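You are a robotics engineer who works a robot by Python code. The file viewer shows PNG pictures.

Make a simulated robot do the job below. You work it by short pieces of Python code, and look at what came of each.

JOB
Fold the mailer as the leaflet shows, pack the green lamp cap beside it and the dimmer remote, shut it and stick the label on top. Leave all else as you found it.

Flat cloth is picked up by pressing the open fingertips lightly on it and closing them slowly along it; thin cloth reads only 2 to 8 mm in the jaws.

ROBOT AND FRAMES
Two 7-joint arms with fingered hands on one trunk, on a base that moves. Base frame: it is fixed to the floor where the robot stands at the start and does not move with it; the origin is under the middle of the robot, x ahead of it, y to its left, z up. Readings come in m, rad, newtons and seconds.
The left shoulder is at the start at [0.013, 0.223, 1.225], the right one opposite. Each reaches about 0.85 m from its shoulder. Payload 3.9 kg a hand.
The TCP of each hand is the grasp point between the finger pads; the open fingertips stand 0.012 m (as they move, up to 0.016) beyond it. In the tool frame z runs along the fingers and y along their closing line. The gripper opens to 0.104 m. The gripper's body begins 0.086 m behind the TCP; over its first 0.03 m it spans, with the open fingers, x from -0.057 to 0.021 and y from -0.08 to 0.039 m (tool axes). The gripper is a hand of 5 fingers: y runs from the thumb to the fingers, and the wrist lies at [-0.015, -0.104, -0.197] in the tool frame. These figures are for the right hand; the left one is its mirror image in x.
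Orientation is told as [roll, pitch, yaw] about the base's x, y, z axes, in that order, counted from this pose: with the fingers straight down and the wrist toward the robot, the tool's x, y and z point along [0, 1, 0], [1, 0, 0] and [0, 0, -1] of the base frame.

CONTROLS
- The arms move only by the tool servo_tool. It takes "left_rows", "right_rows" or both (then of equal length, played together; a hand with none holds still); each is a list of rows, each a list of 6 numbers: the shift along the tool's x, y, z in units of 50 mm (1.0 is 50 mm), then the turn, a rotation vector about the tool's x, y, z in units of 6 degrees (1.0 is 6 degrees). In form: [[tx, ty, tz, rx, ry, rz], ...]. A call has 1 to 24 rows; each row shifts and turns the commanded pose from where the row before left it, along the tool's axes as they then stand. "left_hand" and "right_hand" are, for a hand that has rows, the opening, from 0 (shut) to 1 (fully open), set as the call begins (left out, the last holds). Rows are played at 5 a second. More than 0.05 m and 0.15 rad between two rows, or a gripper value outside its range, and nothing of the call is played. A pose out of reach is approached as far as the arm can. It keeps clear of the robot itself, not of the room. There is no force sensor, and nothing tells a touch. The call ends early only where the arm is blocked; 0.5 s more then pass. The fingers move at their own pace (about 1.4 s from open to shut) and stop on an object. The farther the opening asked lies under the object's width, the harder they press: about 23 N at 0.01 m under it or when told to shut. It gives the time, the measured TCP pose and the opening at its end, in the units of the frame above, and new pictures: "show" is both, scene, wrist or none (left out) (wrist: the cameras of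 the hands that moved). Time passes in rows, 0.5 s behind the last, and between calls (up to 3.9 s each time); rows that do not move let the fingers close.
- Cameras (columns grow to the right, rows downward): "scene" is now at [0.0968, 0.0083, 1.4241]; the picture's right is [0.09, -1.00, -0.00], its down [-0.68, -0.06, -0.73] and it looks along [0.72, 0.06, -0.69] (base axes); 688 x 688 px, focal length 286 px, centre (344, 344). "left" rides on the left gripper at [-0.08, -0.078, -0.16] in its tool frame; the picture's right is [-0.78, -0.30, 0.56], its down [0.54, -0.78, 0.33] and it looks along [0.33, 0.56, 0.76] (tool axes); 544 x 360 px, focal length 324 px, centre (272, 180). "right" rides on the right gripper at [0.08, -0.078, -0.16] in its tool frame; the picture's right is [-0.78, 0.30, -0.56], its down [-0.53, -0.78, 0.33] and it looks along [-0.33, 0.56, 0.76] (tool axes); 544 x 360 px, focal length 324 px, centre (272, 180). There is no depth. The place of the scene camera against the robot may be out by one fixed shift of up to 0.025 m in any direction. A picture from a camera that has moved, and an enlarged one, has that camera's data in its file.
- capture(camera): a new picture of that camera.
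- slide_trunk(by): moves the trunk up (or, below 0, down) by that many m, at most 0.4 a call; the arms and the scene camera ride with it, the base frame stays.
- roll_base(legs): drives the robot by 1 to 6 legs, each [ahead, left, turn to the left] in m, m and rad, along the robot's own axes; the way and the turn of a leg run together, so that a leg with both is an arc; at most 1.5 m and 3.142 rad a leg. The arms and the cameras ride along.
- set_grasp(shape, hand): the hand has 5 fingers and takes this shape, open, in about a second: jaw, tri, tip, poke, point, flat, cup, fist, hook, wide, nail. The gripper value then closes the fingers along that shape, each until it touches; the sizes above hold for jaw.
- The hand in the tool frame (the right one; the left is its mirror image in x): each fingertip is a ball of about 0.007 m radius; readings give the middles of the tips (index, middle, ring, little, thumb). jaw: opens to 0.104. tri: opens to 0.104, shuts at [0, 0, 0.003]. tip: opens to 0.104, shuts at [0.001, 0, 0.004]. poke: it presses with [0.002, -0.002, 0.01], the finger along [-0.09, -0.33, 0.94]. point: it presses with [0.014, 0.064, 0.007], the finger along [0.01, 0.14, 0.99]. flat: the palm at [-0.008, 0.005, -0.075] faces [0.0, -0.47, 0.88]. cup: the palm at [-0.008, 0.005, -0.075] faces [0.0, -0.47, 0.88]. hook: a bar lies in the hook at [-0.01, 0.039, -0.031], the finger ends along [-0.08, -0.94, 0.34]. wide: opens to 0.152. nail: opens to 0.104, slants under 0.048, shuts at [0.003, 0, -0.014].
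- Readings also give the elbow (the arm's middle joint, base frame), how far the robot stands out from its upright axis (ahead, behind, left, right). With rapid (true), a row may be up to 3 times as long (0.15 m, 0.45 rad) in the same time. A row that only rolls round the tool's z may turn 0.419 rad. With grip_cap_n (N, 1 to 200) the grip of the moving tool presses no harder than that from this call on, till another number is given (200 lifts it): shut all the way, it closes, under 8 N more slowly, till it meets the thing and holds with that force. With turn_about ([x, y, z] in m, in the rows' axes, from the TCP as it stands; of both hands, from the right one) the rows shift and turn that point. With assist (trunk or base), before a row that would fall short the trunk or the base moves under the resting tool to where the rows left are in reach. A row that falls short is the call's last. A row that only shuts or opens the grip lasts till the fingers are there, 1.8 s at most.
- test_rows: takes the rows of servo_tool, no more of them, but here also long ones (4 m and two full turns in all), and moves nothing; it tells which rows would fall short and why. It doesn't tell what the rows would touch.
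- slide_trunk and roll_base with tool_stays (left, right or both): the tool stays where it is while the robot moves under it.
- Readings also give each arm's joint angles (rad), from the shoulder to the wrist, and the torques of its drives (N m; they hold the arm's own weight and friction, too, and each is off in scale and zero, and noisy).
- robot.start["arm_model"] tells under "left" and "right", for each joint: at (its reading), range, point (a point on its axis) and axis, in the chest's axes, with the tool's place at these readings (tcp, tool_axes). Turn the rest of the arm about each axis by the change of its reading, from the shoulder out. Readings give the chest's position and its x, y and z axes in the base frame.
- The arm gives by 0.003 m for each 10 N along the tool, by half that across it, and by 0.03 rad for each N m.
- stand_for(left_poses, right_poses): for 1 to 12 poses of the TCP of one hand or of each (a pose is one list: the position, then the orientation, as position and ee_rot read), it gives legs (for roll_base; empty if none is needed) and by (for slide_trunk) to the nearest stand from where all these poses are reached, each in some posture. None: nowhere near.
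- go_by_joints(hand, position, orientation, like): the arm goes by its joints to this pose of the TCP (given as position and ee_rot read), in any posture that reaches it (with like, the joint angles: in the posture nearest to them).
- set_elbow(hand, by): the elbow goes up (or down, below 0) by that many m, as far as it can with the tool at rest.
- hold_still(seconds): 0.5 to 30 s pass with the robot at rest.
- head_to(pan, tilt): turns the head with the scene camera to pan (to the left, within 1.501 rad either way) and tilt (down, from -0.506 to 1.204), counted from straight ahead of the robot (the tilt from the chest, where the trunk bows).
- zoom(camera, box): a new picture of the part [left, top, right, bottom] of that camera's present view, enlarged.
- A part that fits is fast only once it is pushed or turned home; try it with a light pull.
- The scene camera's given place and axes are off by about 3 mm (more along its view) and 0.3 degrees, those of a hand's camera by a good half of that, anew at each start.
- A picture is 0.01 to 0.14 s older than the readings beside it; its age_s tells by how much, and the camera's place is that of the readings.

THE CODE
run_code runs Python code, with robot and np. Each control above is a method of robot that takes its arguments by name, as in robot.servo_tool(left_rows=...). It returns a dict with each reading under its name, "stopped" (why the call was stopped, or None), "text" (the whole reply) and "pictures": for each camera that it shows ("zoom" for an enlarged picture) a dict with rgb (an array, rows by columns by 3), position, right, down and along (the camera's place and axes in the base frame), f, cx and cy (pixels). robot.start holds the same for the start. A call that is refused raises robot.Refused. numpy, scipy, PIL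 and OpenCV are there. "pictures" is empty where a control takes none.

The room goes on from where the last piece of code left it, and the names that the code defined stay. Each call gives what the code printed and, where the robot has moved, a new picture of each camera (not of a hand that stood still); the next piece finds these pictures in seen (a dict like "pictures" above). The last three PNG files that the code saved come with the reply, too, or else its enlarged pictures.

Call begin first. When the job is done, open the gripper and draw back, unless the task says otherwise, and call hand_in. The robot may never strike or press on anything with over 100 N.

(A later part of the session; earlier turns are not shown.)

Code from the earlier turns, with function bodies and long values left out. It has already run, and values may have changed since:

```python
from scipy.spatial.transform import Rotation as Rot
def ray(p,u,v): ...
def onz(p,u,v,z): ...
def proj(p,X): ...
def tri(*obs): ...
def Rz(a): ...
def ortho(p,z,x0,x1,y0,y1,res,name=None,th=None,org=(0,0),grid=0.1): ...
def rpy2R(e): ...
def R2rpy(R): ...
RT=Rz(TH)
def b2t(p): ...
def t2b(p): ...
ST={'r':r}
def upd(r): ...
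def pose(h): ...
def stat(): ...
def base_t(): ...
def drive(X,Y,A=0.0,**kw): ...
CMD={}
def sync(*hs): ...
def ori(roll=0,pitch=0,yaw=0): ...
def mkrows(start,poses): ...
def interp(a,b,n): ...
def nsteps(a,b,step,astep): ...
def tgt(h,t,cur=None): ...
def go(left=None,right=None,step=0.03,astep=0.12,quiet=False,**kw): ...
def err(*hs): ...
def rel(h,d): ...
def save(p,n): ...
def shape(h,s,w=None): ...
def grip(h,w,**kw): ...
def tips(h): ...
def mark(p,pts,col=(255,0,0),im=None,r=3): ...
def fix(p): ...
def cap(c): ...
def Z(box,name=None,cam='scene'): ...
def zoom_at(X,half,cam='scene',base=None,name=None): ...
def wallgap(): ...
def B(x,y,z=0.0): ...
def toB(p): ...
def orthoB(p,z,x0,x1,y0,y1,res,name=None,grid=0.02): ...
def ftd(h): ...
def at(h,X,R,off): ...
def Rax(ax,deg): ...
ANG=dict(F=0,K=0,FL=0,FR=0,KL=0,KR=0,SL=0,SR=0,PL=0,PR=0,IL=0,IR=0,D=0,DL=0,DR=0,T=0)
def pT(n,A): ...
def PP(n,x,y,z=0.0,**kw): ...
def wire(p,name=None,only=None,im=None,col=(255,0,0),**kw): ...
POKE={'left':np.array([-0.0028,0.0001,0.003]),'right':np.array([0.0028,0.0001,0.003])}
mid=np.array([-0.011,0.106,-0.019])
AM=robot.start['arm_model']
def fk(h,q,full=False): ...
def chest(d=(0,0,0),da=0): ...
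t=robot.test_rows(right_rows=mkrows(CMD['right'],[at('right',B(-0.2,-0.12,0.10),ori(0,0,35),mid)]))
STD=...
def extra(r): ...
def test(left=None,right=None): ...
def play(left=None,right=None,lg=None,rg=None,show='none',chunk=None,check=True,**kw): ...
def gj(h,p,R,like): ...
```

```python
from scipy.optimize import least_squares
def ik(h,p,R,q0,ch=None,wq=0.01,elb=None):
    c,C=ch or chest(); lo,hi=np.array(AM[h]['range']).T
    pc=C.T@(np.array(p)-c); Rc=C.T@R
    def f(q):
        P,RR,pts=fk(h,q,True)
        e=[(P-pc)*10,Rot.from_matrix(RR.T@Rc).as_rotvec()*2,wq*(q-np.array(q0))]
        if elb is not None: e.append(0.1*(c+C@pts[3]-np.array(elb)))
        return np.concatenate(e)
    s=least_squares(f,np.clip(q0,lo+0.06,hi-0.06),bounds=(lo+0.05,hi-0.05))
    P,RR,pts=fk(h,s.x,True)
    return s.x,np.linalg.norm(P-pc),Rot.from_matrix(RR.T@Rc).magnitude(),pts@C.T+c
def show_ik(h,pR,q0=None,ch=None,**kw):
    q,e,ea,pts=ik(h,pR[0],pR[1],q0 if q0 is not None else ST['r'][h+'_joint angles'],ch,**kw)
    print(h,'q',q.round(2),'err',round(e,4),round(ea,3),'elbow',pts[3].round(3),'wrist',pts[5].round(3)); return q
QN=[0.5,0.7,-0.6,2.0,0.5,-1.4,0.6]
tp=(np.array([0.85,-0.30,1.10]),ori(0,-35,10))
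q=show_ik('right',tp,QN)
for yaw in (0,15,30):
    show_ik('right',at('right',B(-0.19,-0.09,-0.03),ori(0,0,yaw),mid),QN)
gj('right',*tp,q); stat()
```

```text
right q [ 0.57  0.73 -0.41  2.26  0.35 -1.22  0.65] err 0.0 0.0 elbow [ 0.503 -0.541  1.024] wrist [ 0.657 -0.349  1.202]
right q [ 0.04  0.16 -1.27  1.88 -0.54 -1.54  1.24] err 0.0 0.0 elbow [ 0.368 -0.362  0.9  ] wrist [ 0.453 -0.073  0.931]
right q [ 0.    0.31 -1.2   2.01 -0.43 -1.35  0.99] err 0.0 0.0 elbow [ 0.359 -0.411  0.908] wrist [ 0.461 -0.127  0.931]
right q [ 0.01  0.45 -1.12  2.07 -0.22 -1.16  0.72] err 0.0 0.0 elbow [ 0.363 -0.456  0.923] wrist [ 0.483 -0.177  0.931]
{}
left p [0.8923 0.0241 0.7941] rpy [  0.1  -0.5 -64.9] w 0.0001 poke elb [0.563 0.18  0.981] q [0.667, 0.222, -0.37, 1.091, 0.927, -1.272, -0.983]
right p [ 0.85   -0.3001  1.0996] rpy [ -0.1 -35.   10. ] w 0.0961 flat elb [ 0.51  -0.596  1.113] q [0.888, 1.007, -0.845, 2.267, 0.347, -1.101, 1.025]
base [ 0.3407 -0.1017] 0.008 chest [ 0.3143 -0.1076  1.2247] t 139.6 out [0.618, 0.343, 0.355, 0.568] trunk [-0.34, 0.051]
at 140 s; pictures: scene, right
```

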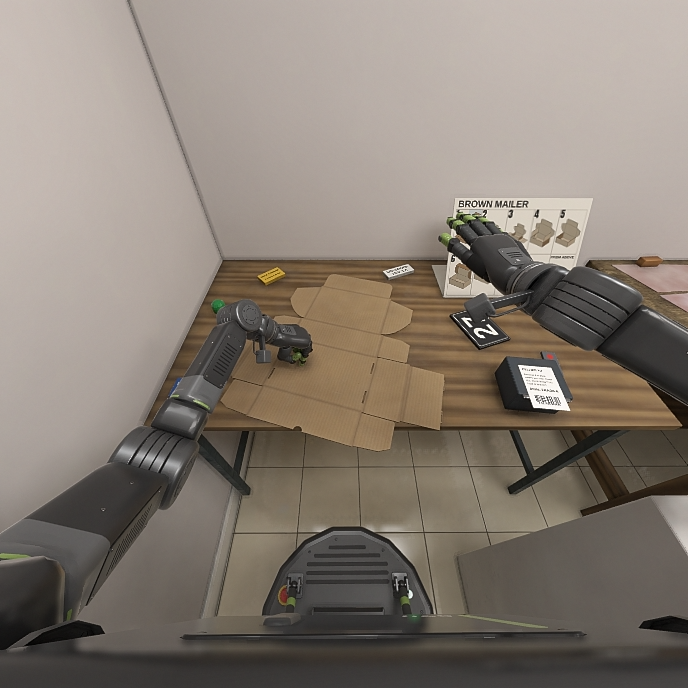

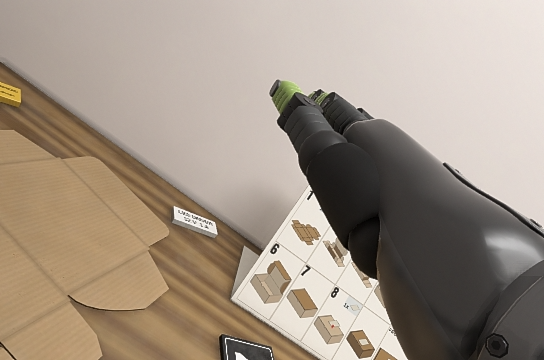

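```python
for yaw,pit in ((0,0),(15,0),(25,0),(35,0),(15,10),(25,10)):
    R=ori(0,pit,yaw)
    path=[at('right',B(-0.19,-0.10,0.12),R,mid),at('right',B(-0.195,-0.09,-0.03),R,mid),at('right',B(-0.155,-0.09,-0.03),R,mid)]
    print(yaw,pit,test(right=path))
```

```text
0 0 {'right hand would fall short': "row 1, 2 (row 1: the arm would meet the robot's body; short by 0.022 m and 0.035 rad; another posture of the arm reaches the last pose; with assist the robot looks for a place from which the rows are in reach)"}
15 0 {'right hand would fall short': 'row 1 (row 1: joint 4 at its end (1 is at the shoulder); short by 0.245 m and 0.367 rad; another posture of the arm reaches the last pose; with assist the robot looks for a place from which the rows are in reach)'}
25 0 {'right hand would fall short': 'row 1, 2 (row 1: joint 4 at its end (1 is at the shoulder); short by 0.238 m and 0.384 rad; another posture of the arm reaches the last pose; with assist the robot looks for a place from which the rows are in reach)'}
35 0 {'right hand would fall short': 'row 1, 2 (row 1: joint 4 at its end (1 is at the shoulder); short by 0.217 m and 0.401 rad; another posture of the arm reaches the last pose; with assist the robot looks for a place from which the rows are in reach)'}
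15 10 {}
25 10 {'right hand would fall short': 'row 1 (row 1: joint 4 at its end (1 is at the shoulder); short by 0.203 m and 0.419 rad; another posture of the arm reaches the last pose; with assist the robot looks for a place from which the rows are in reach)'}
at 140 s; pictures: scene
```

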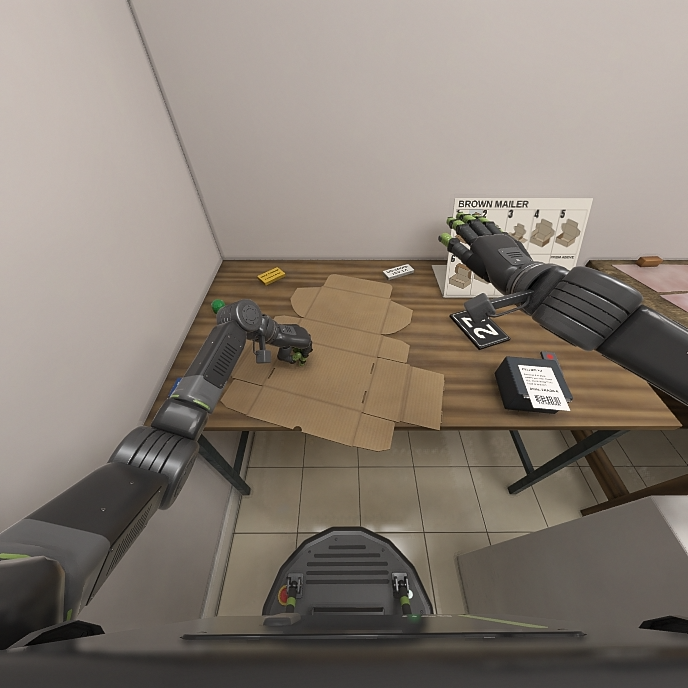

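```python
go(left=rel('left',[0,0,0.05]))
drive(0.26,-0.11,0); sync()
Rl=ori(0,0,-42)
go(left=at('left',B(0.0,0.07,0.04),Rl,POKE['left']))
go(left=at('left',B(0.0,0.07,0.012),Rl,POKE['left']))
go(left=at('left',B(0.0,0.07,0.003),Rl,POKE['left']),step=0.004)
Rf=ori(0,0,5)
go(right=at('right',B(-0.10,-0.12,0.15),Rf,mid))
go(right=at('right',B(-0.20,-0.09,0.06),Rf,mid))
stat(); print([toB(t) for t in tips('right')])
```

```text
left at [0.8897 0.0239 0.837 ] err mm [-0.8  1.6 -1. ] deg [-0.1 -0.  -0. ] w 0.0001 elb [0.569 0.192 0.988]
left at [0.8912 0.0321 0.8281] err mm [-1.4 -0.6  2.1] deg [-0.2  0.2  0. ] w 0.0001 elb [0.524 0.153 1.019]
left at [0.8907 0.0327 0.8021] err mm [-2.  -0.   4.1] deg [-0.2  0.  -0.1] w 0.0001 elb [0.522 0.149 1.016]
left at [0.8924 0.0318 0.7922] err mm [-0.2 -1.   3.2] deg [-0.3 -0.  -0.1] w 0.0001 elb [0.522 0.148 1.014]
right at [ 0.634  -0.124   0.9174] err mm [-0.5 -2.5  3.4] deg [-0.2 -0.2  0.1] w 0.0961 elb [ 0.498 -0.429  1.008]
right at [ 0.5447 -0.066   0.8272] err mm [-2.4 -1.7  3.2] deg [-0.2 -0.2  0.1] w 0.0961 elb [ 0.455 -0.384  0.954]
left p [0.8926 0.0333 0.7939] rpy [ -0.1  -0.3 -42.1] w 0.0001 poke elb [0.523 0.149 1.013] q [0.829, 0.141, -0.332, 0.78, 0.75, -1.035, -0.723]
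right p [ 0.5447 -0.066   0.8272] rpy [-0.2 -0.2  5.1] w 0.0961 flat elb [ 0.455 -0.384  0.954] q [0.599, 0.204, -1.477, 2.053, -0.038, -1.794, 1.396]
base [ 0.2599 -0.1139] -0.009 chest [ 0.2327 -0.1141  1.224 ] t 151.2 out [0.691, 0.342, 0.326, 0.332] trunk [-0.339, 0.052]
[array([-0.2196, -0.0744,  0.0686]), array([-0.2022, -0.0915,  0.0629]), array([-0.2025, -0.1157,  0.0689]), array([-0.2153, -0.145 ,  0.0789]), array([-0.2669, -0.062 ,  0.0914])]
at 151 s; pictures: scene, right, left
```

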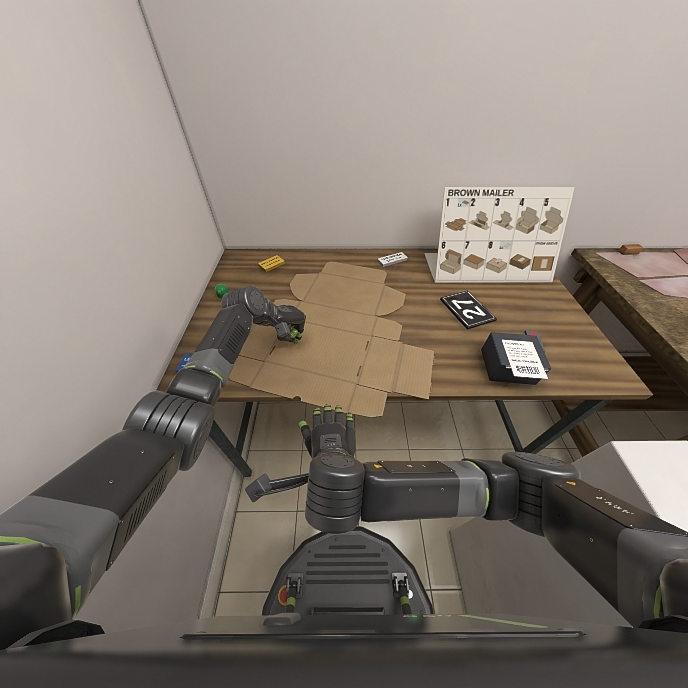

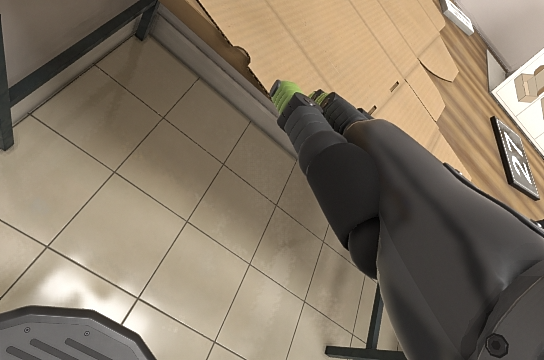

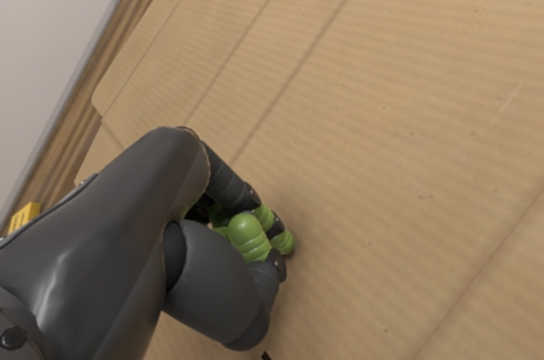

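```python
go(left=rel('left',[0,0,-0.002]))
go(right=at('right',B(-0.20,-0.09,-0.035),Rf,mid))
go(right=at('right',B(-0.155,-0.09,-0.035),Rf,mid),step=0.015)
def arcF(th,r=0.066,off=0.010,y=-0.09):
    t=np.radians(th); return B(-0.0875-r*np.cos(t)-off*np.sin(t),y,r*np.sin(t)-off*np.cos(t))
print(ST['r']['right_joint torques'])
play(right=[at('right',arcF(t),Rf,mid) for t in np.arange(-15,46,5)]); err()
print(ST['r']['right_joint torques'],ftd('right'))
wire(Z([200,215,470,485]),'a.png',F=48);
```

```text
left at [0.8923 0.0337 0.7943] err mm [-0.4  1.   7.3] deg [-0.4 -0.3 -0.1] w 0.0001 elb [0.524 0.148 1.018]
right at [ 0.5473 -0.0654  0.7293] err mm [ 0.2 -1.1  0.3] deg [-0.2 -0.2  0.1] w 0.0961 elb [ 0.431 -0.393  0.946]
right at [ 0.5905 -0.0775  0.731 ] err mm [ 0.2 -0.5  2. ] deg [-0.2 -0.2  0.1] w 0.0961 elb [ 0.447 -0.401  0.956]
[9.16, -1.45, 3.94, 5.03, -1.33, 0.3, 0.03]
left at [0.894  0.0324 0.7955] err mm [ 1.3 -0.4  8.5] deg [-0.4 -0.3 -0.1] w 0.0001 elb [0.528 0.145 1.018]
right at [ 0.6009 -0.0838  0.8042] err mm [-2.5 -2.9  0.6] deg [-0.   0.5 -0.2] w 0.0961 elb [ 0.471 -0.41   0.974]
[12.79, -1.98, 5.28, 5.74, -2.13, 0.59, 0.11] [[ 0.0119  0.0961 -0.0241]
 [-0.0118  0.105  -0.0192]
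 [-0.0322  0.0941 -0.0197]
 [-0.0539  0.0738 -0.0343]
 [ 0.0402  0.0567 -0.0473]]
at 157 s; pictures: scene, right, a.png
```

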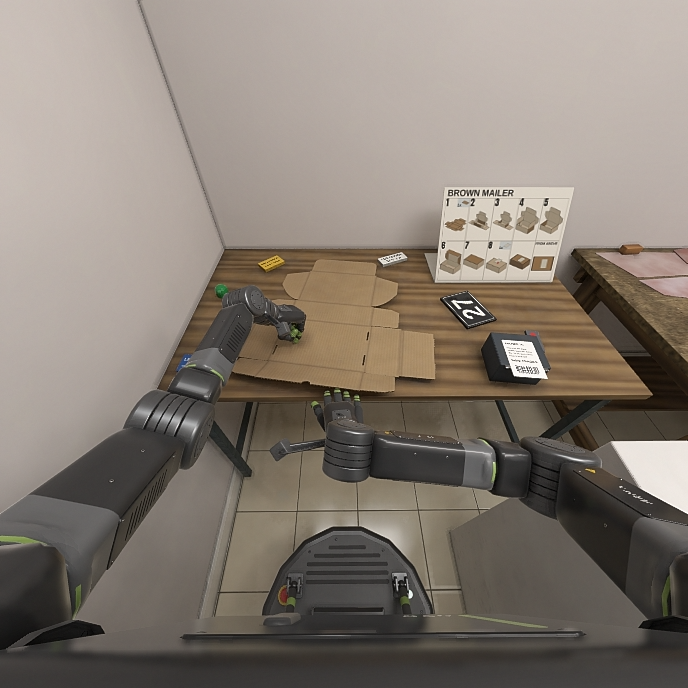

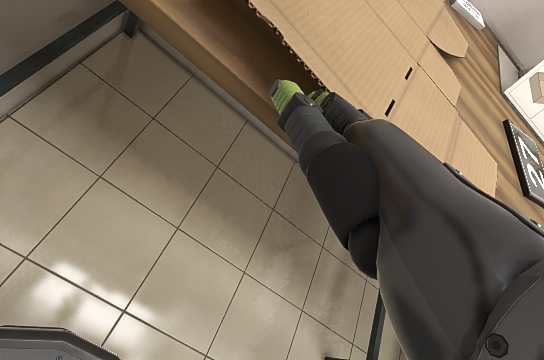

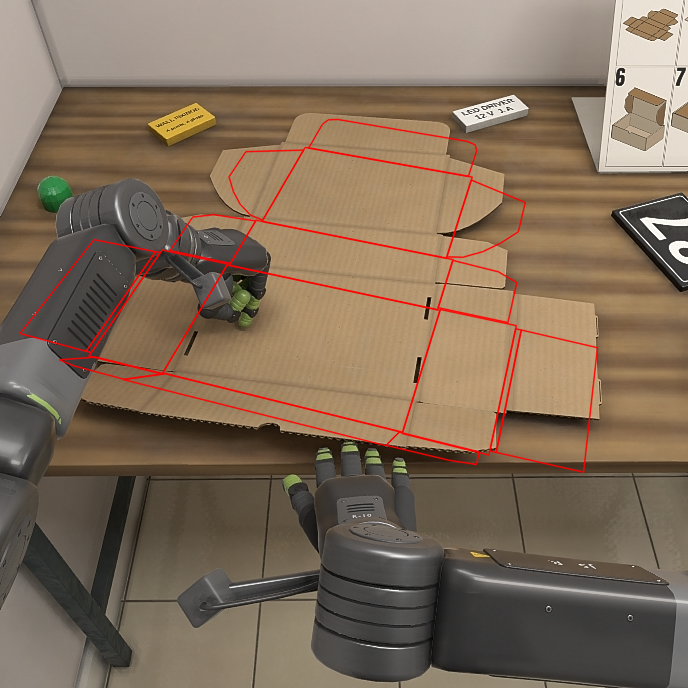

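```python
pR=cap('right'); pL=cap('left')
save(np.vstack([pR['rgb'],pL['rgb']]),'b.png')
go(right=at('right',B(-0.16,-0.09,-0.02),Rf,mid),step=0.01)
go(right=at('right',B(-0.21,-0.09,-0.02),Rf,mid),step=0.02)
go(left=rel('left',[0,0,0.04]))
go(left=((0.78,0.17,0.92),ori(0,0,0)))
PC=Z([200,215,470,485],'c.png')
im=ortho(PC,0.783,0.60,1.40,-0.48,0.40,0.001,'a.png',grid=0.05);
```

```text
right at [ 0.5854 -0.076   0.7452] err mm [-0.1 -0.4  1.2] deg [-0.1 -0.1  0. ] w 0.0961 elb [ 0.453 -0.401  0.952]
right at [ 0.5384 -0.0621  0.7474] err mm [ 0.8 -0.6  3.4] deg [-0.1 -0.1 -0.1] w 0.0961 elb [ 0.433 -0.388  0.943]
left at [0.8938 0.0344 0.8332] err mm [1.1 1.6 6.2] deg [-0.2 -0.1 -0.1] w 0.0001 elb [0.526 0.155 1.02 ]
left at [0.7775 0.1711 0.9231] err mm [-2.5  1.1  3.1] deg [-0.1 -0.1  0.1] w 0.0001 elb [0.42  0.238 0.963]
at 164 s; pictures: scene, right, left, b.png, c.png, a.png
```

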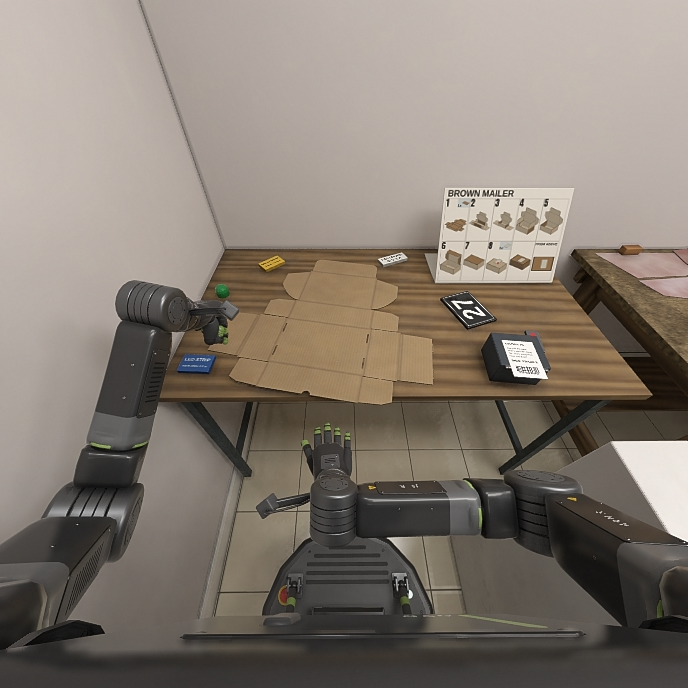

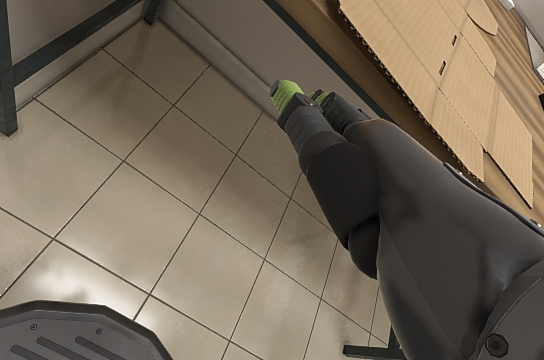

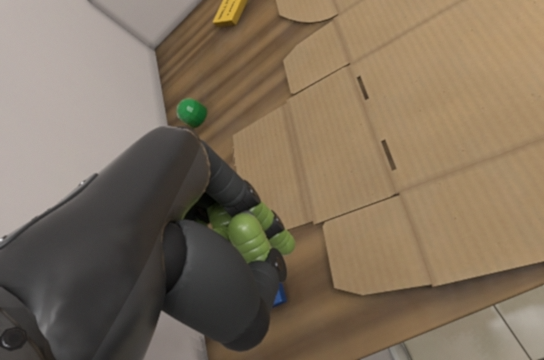

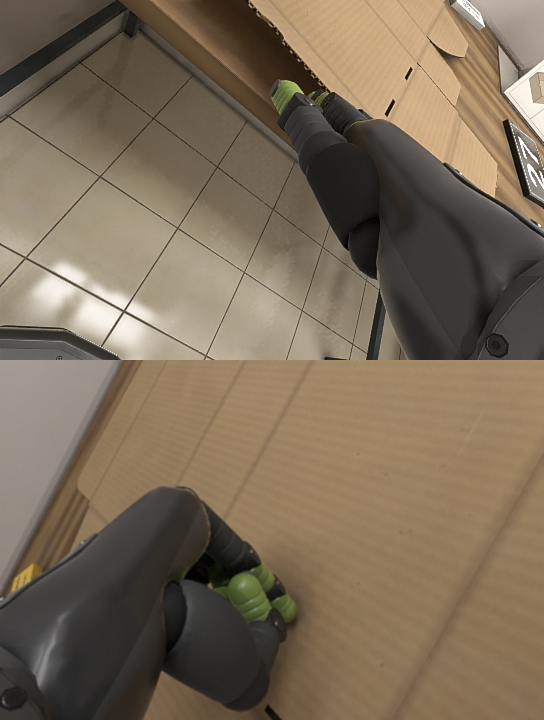

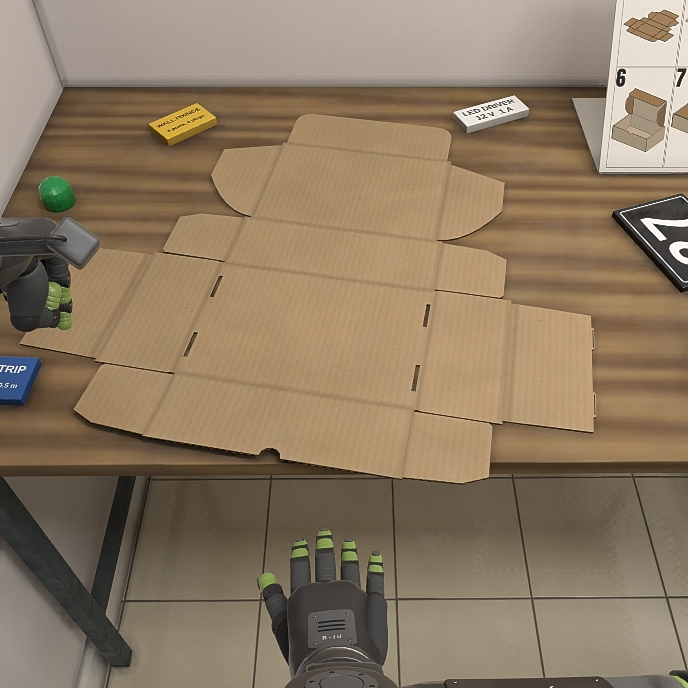

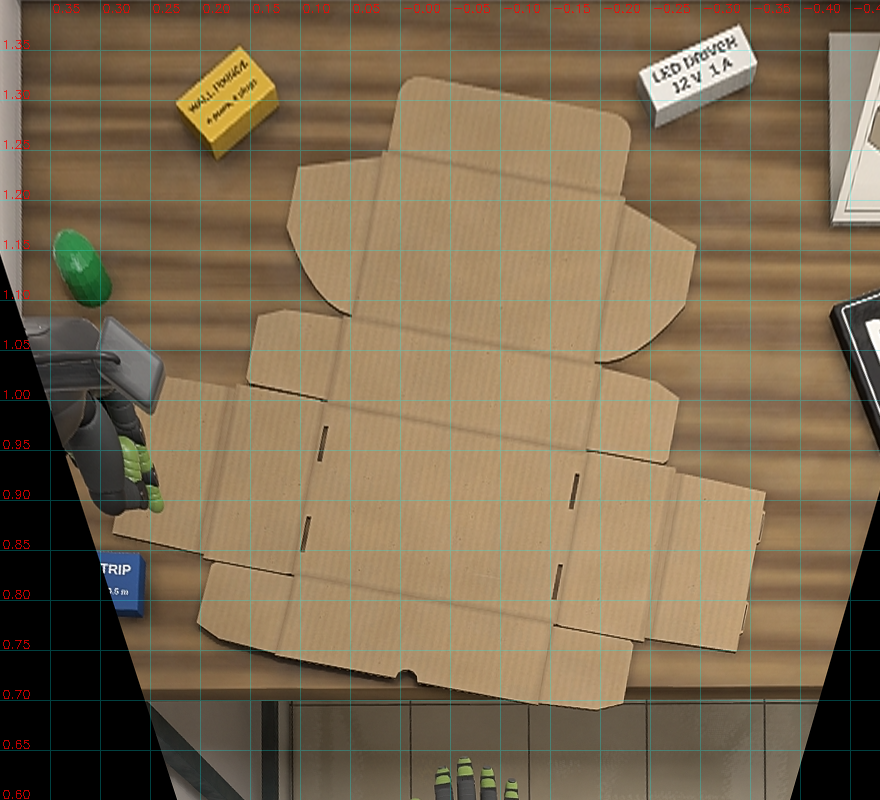

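```python
BX=dict(c=np.array([0.888,-0.040,0.783]),a=-0.187); ANG['F']=5
def oriB(roll=0,pitch=0,yaw=0): return Rz(BX['a'])@ori(roll,pitch,yaw)
shape('left','jaw',0); play(left=[CMD['left']]*5)
drive(0.30,-0.11,0); sync()
JT=np.array([0,0.002,0.004])
Rl=oriB(0,0,-80)
go(left=at('left',B(-0.055,-0.09,0.10),Rl,JT))
go(left=at('left',B(-0.055,-0.09,0.02),Rl,JT))
go(left=at('left',B(-0.055,-0.09,0.008),Rl,JT),step=0.005)
go(left=at('left',B(-0.055,-0.09,-0.001),Rl,JT),step=0.004)
print([toB(t) for t in tips('left')])
Rf=ori(0,0,6)
c=B(-0.17,-0.10,-0.035); print(c)
go(right=at('right',(0.699,c[1],c[2]),Rf,mid),step=0.015)
print(tips('right'))
wire(Z([200,215,470,485]),'a.png');
```

```text
left at [ 0.8167 -0.1162  0.8896] err mm [-0.6  0.   2.6] deg [0.2 0.1 0.1] w 0.0189 elb [0.57  0.128 1.025]
left at [ 0.8177 -0.1169  0.8083] err mm [ 0.4 -0.7  1.3] deg [0.1 0.1 0.1] w 0.0189 elb [0.558 0.117 1.01 ]
left at [ 0.8163 -0.1162  0.7967] err mm [-1.   0.   1.7] deg [-0.  -0.1  0. ] w 0.0189 elb [0.557 0.113 1.008]
left at [ 0.8179 -0.1163  0.7951] err mm [ 0.6 -0.1  9.1] deg [-1.2 -0.4  0.1] w 0.0188 elb [0.555 0.114 1.01 ]
[array([-0.0549, -0.1235,  0.0054]), array([-0.0463, -0.0816,  0.0117]), array([-0.0237, -0.1066,  0.0125]), array([-0.0082, -0.1058,  0.0247]), array([-0.0545, -0.1106,  0.0228])]
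[ 0.7024 -0.1067  0.748 ]
right at [ 0.5909 -0.1074  0.7288] err mm [-1.5 -0.6 -0.2] deg [-0.  -0.1  0.1] w 0.0961 elb [ 0.474 -0.436  0.954]
[[ 0.6851 -0.0853  0.7531]
 [ 0.6973 -0.1061  0.7483]
 [ 0.688  -0.1291  0.7489]
 [ 0.6703 -0.1541  0.7625]
 [ 0.6429 -0.0614  0.7762]]
at 185 s; pictures: scene, right, left, a.png
```

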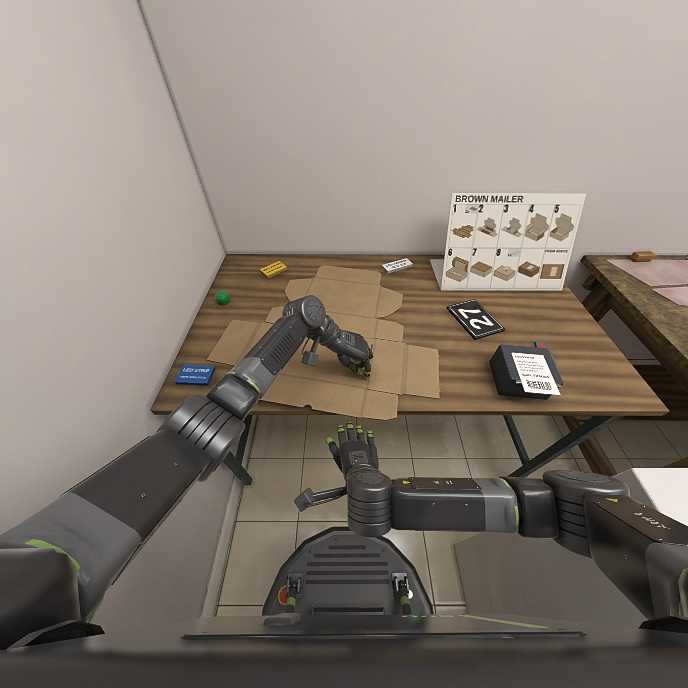

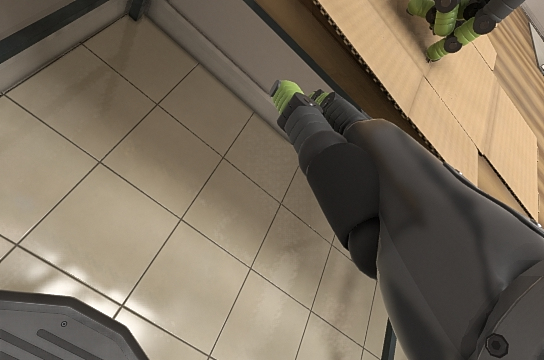

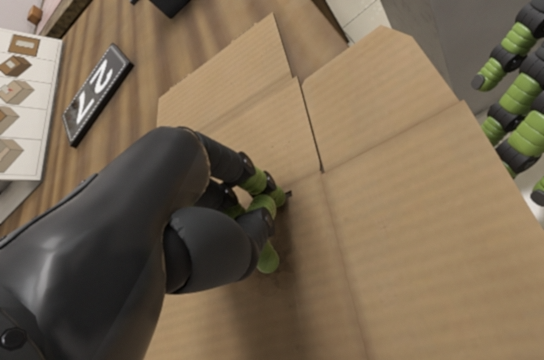

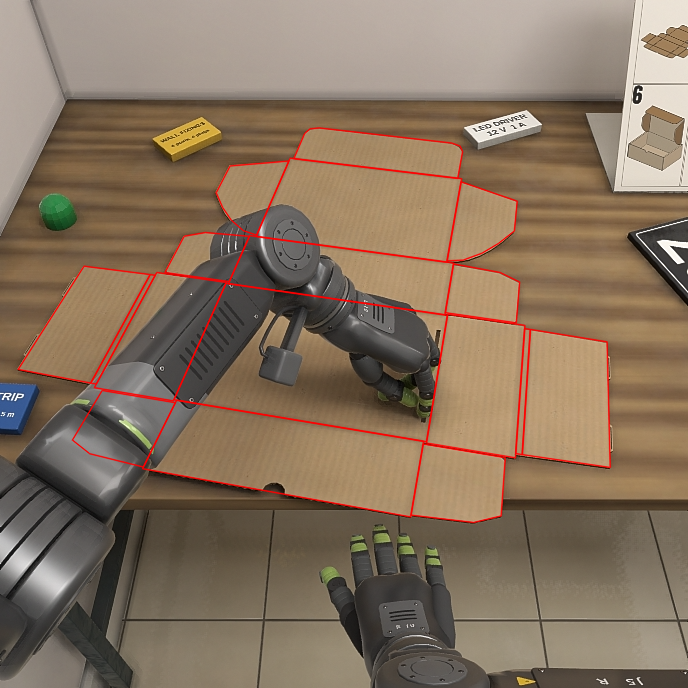

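```python
go(left=at('left',B(-0.055,-0.09,0.05),Rl,JT))
grip('left',1); play(left=[CMD['left']]*6); print(ftd('left'))
grip('left',0.12); play(left=[CMD['left']]*6); print(ftd('left'))
go(left=at('left',B(-0.055,-0.09,0.010),Rl,JT),step=0.015)
go(left=at('left',B(-0.055,-0.09,0.0),Rl,JT),step=0.004)
print([toB(t) for t in tips('left')],ST['r']['left_joint torques'])
```

```text
left at [ 0.8169 -0.1145  0.8386] err mm [-0.3  1.7  1.6] deg [-0.  -0.1  0.2] w 0.0189 elb [0.561 0.126 1.013]
[[-0.0059  0.0577  0.0027]
 [ 0.01    0.0584  0.0041]
 [ 0.0279  0.0589  0.0001]
 [ 0.043   0.0568 -0.0183]
 [ 0.0001 -0.0593  0.0023]]
[[-0.0058  0.0122  0.0038]
 [ 0.0113  0.0128  0.0038]
 [ 0.027   0.0144 -0.0002]
 [ 0.043   0.0159 -0.0119]
 [-0.0001 -0.0143  0.0029]]
left at [ 0.8187 -0.1171  0.7965] err mm [ 1.4 -0.9 -0.5] deg [ 0.1 -0.   0.1] w 0.0123 elb [0.559 0.114 1.009]
left at [ 0.8176 -0.1173  0.7942] err mm [ 0.3 -1.1  7.2] deg [-0.1 -0.3  0.1] w 0.0126 elb [0.557 0.112 1.01 ]
[array([-0.0584, -0.1021,  0.0074]), array([-0.0414, -0.0997,  0.0075]), array([-0.0257, -0.0985,  0.0116]), array([-0.0098, -0.0972,  0.0234]), array([-0.0577, -0.074 ,  0.0086])] [10.35, -1.39, -0.61, 2.55, -0.52, 0.41, -0.19]
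at 200 s; pictures: scene, left
```

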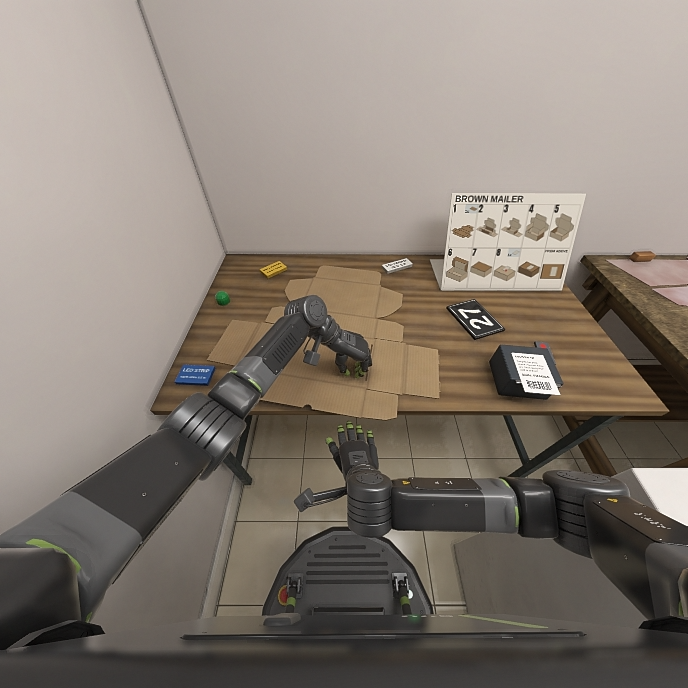

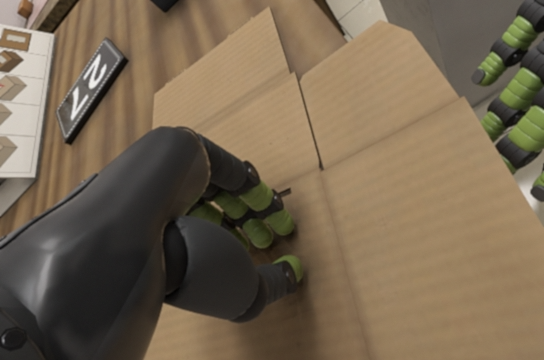

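```python
c=B(-0.17,-0.10,-0.035)
go(right=at('right',(0.7025,c[1],0.765),Rf,mid),step=0.01)
go(right=at('right',(0.7025,c[1],0.794),Rf,mid),step=0.006)
print([toB(t) for t in tips('right')][1:3])
p1=cap('left')
play(right=[at('right',arcF(t,y=-0.10,r=0.07),Rf,mid) for t in np.arange(20,51,4)]); err()
print([toB(t) for t in tips('right')][1:3],ST['r']['right_joint torques'])
wire(Z([200,215,470,485]),'a.png',F=48);
save(np.vstack([p1['rgb'],wire(cap('left'),F=48)]),'b.png')
```

```text
right at [ 0.5949 -0.1066  0.7451] err mm [-1.   0.2 -0.9] deg [-0.1 -0.1 -0. ] w 0.0961 elb [ 0.476 -0.431  0.959]
right at [ 0.5957 -0.1062  0.7741] err mm [-0.3  0.6 -0.9] deg [-0.1  0.3 -0. ] w 0.0961 elb [ 0.481 -0.434  0.963]
[array([-0.1725, -0.0995,  0.0089]), array([-0.1753, -0.1229,  0.0106])]
left at [ 0.8184 -0.1181  0.7948] err mm [ 1.1 -1.9  7.8] deg [-0.1 -0.3 -0. ] w 0.0113 elb [0.557 0.113 1.01 ]
right at [ 0.623  -0.1125  0.8081] err mm [-0.6 -0.5 -1.2] deg [-0.   0.3  0.1] w 0.0961 elb [ 0.504 -0.439  0.979]
[array([-0.1401, -0.1   ,  0.05  ]), array([-0.1417, -0.1231,  0.0539])] [11.67, -0.92, 5.32, 5.05, -1.9, 0.39, 0.06]
at 205 s; pictures: scene, right, a.png, b.png
```

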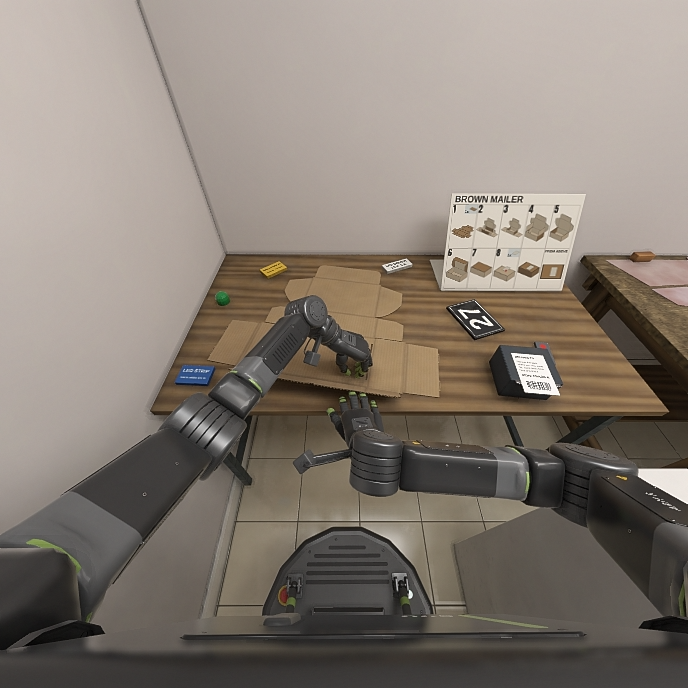

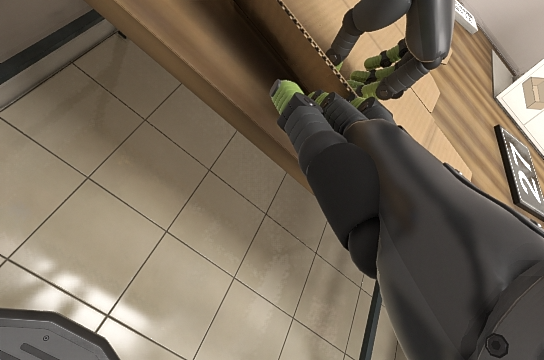

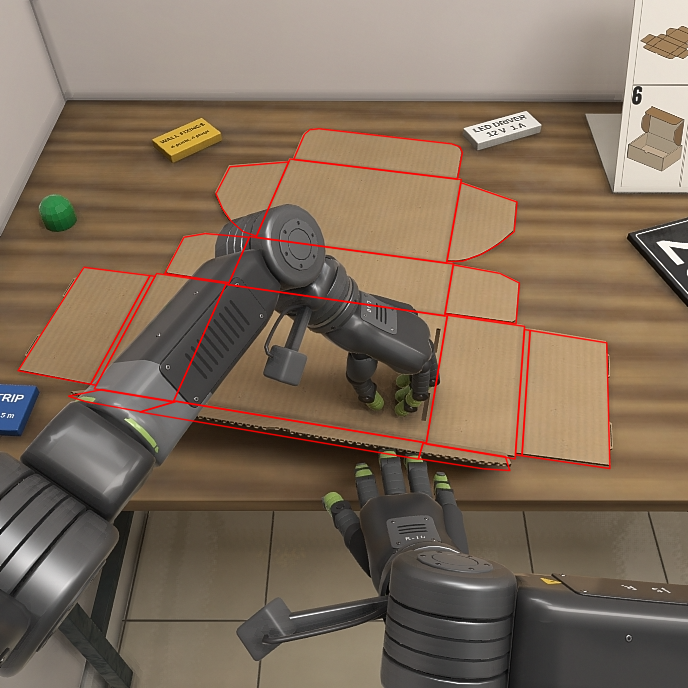

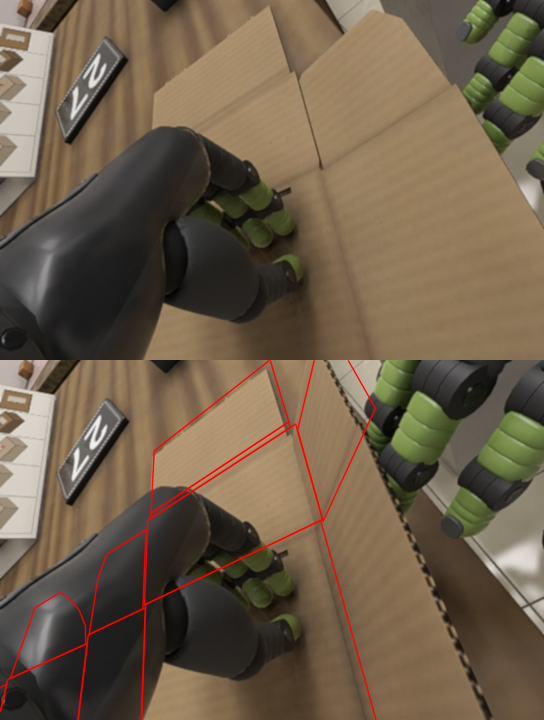

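```python
play(right=[at('right',arcF(t,y=-0.10,r=0.068),Rf,mid) for t in np.arange(52,89,4)]); err()
print([toB(t) for t in tips('right')][1:3],ST['r']['right_joint torques'])
i1=wire(Z([260,280,440,460]),F=90)
play(right=[at('right',arcF(t,y=-0.10,r=0.068),Rf,mid) for t in np.arange(80,29,-10)]); err()
p=Z([260,280,440,460])
i2=wire(p,F=60); wire(p,im=i2,only=['F','FR'],col=(0,0,255),F=50); wire(p,im=i2,only=['F','FR'],col=(0,255,0),F=70)
save(np.hstack([i1,i2]),'a.png')
```

```text
left at [ 0.8179 -0.1189  0.7944] err mm [ 0.6 -2.7  7.4] deg [-0.3 -0.3  0. ] w 0.0132 elb [0.559 0.113 1.005]
right at [ 0.6646 -0.119   0.8316] err mm [-0.1  0.8 -0. ] deg [0.  0.1 0.1] w 0.0961 elb [ 0.524 -0.443  0.996]
[array([-0.1015, -0.0996,  0.0664]), array([-0.101 , -0.1219,  0.0731])] [12.28, 1.13, 5.49, 4.28, -1.82, 0.33, 0.05]
left at [ 0.8177 -0.1188  0.7945] err mm [ 0.5 -2.6  7.5] deg [-0.3 -0.2  0. ] w 0.0129 elb [0.559 0.11  1.008]
right at [ 0.6172 -0.1124  0.7907] err mm [ 3.1 -2.1  1.4] deg [ 0.  -0.2 -0. ] w 0.0961 elb [ 0.495 -0.44   0.974]
at 209 s; pictures: scene, right, a.png
```

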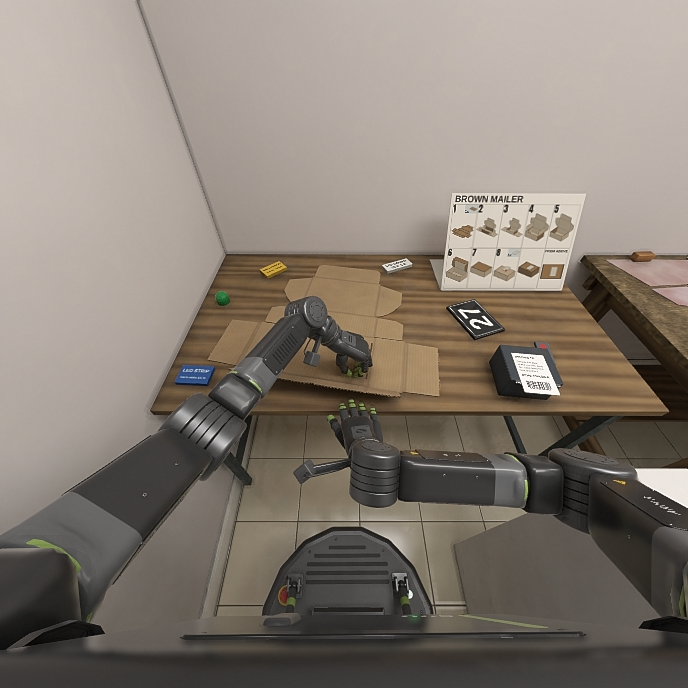

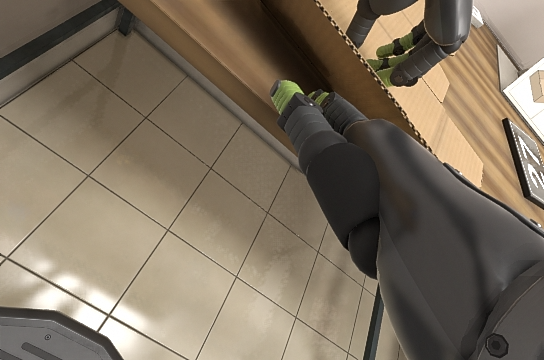

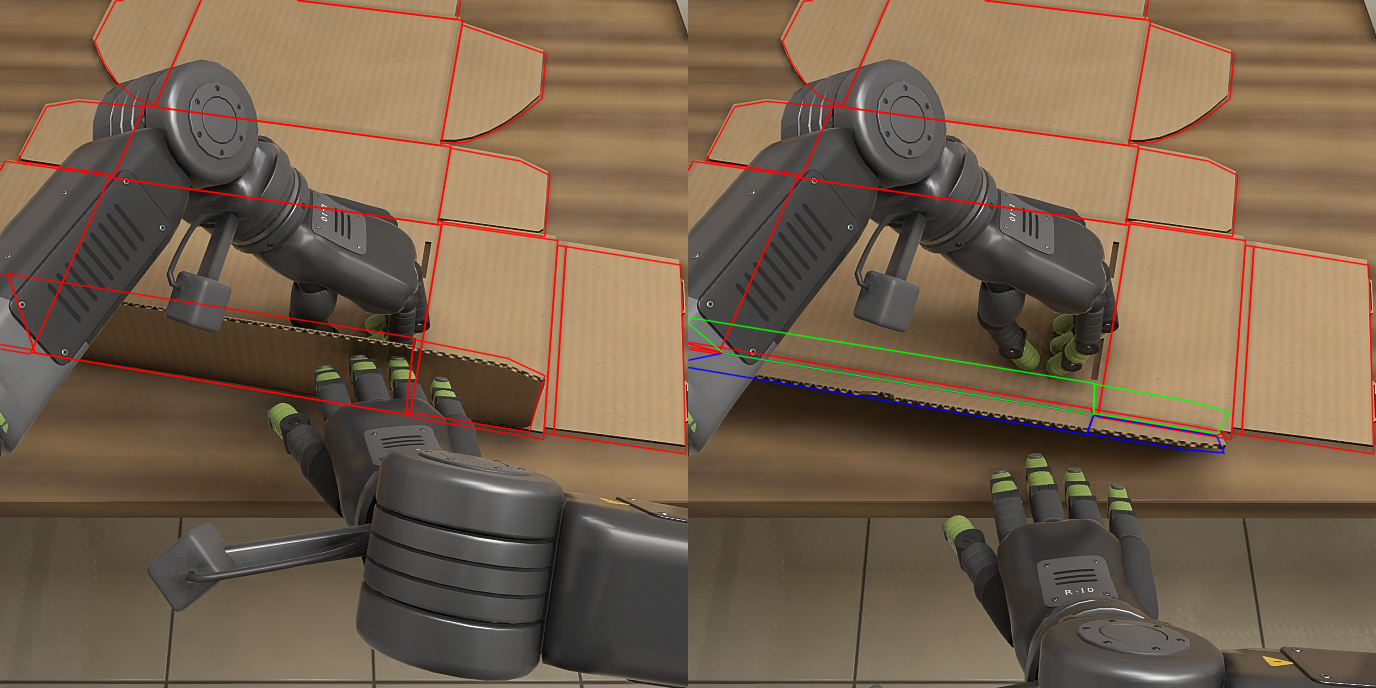

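```python
ANG['F']=51
go(left=rel('left',[0,0,0.02]))
Rl=oriB(0,0,-80)
go(left=at('left',B(0.015,-0.045,0.02),Rl,JT),rg=None,lg=0.3)
go(left=at('left',B(0.015,-0.045,-0.002),Rl,JT),step=0.006)
print([toB(t) for t in tips('left')],ST['r']['left_joint torques'])
Rf=oriB(0,0,12)
go(right=at('right',arcF(30,y=-0.045,r=0.068),Rf,mid))
play(right=[at('right',arcF(t,y=-0.045,r=0.068),Rf,mid) for t in np.arange(40,101,6)]); err()
print([toB(t) for t in tips('right')][:3],ST['r']['right_joint torques'])
wire(Z([240,270,440,470]),'a.png',F=100);
```

```text
left at [ 0.8155 -0.1157  0.8078] err mm [-1.7  0.6  0.8] deg [ 0.1 -0.2  0.2] w 0.0127 elb [0.554 0.116 1.007]
{'left hand would fall short': 'row 3 (row 3: the arm is stretched; short by 0.016 m and 0.0 rad; the last pose is in reach with the trunk moved by -0.15 m; with assist the robot looks for a place from which the rows are in reach)'}
Traceback (most recent call last):
  File "code37", line 5, in <module>
    go(left=at('left',B(0.015,-0.045,0.02),Rl,JT),rg=None,lg=0.3)
    ~~^^^^^^^^^^^^^^^^^^^^^^^^^^^^^^^^^^^^^^^^^^^^^^^^^^^^^^^^^^^
  File "code11", line 41, in go
    r=play(**{h:interp(CMD[h],T[h],n) for h in T},**kw)
  File "code27", line 20, in play
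    if bad: print(bad); raise RuntimeError('would fall short')
                        ^^^^^^^^^^^^^^^^^^^^^^^^^^^^^^^^^^^^^^
RuntimeError: would fall short
at 210 s; pictures: scene, left
```

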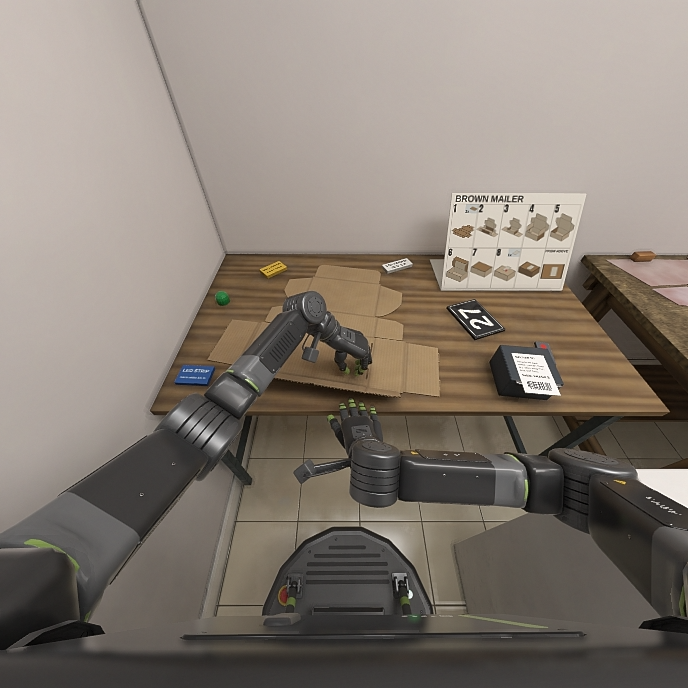

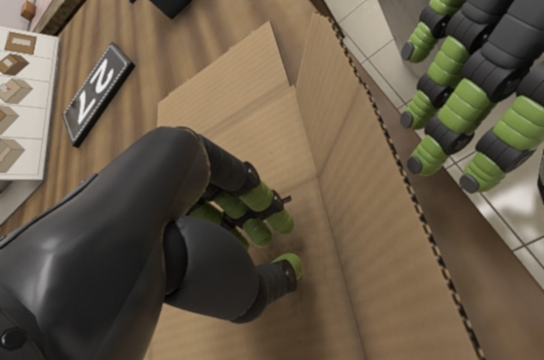

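```python
go(right=at('right',arcF(38,y=-0.06,r=0.068),oriB(0,0,15),mid))
drive(0.35,-0.11,0,tool_stays='both'); err(); sync()
go(left=at('left',B(0.015,-0.045,0.02),Rl,JT),lg=0.3)
go(left=at('left',B(0.015,-0.045,-0.002),Rl,JT),step=0.006)
print([toB(t) for t in tips('left')],ST['r']['left_joint torques'])
Rf=oriB(0,0,15)
play(right=[at('right',arcF(t,y=-0.05,r=0.068),Rf,mid) for t in np.arange(40,101,6)]); err()
print([toB(t) for t in tips('right')][:3],ST['r']['right_joint torques'])
wire(Z([240,280,440,480]),'a.png',F=100);
```

```text
right at [ 0.6264 -0.0696  0.7989] err mm [ 0.8 -1.   0.9] deg [-0.   0.3 -0. ] w 0.0961 elb [ 0.506 -0.393  0.963]
left at [ 0.8155 -0.116   0.8077] err mm [-1.7  0.2  0.7] deg [ 0.1 -0.1  0.1] w 0.0131 elb [0.576 0.143 0.976]
right at [ 0.6265 -0.0697  0.7984] err mm [ 0.9 -1.2  0.4] deg [0.  0.1 0.2] w 0.0961 elb [ 0.536 -0.396  0.954]
left at [ 0.8941 -0.0829  0.8085] err mm [-0.3  2.1  1.5] deg [ 0.1 -0.1 -0. ] w 0.0307 elb [0.624 0.123 1.026]
left at [ 0.8981 -0.0855  0.7952] err mm [ 3.7 -0.5 10.2] deg [-0.1 -0.2 -0.2] w 0.0339 elb [0.627 0.11  1.036]
[array([ 0.0159, -0.0654,  0.0082]), array([ 0.0331, -0.0631,  0.0073]), array([ 0.0487, -0.061 ,  0.0127]), array([ 0.0641, -0.0602,  0.0248]), array([ 0.0126, -0.0194,  0.01  ])] [9.57, 0.15, -0.97, 2.48, -0.72, 0.83, -0.25]
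left at [ 0.8979 -0.0854  0.7957] err mm [ 3.5 -0.4 10.7] deg [-0.2 -0.1  0. ] w 0.0319 elb [0.628 0.111 1.034]
right at [ 0.6846 -0.0718  0.8317] err mm [-3.5 -1.6 -1. ] deg [-0.   0.3  0.3] w 0.0961 elb [ 0.565 -0.391  0.974]
[array([-0.1043, -0.0322,  0.0723]), array([-0.0856, -0.0506,  0.0734]), array([-0.0895, -0.075 ,  0.0732])] [11.73, -0.73, 4.96, 4.27, -1.72, 0.14, 0.15]
at 219 s; pictures: scene, right, left, a.png
```

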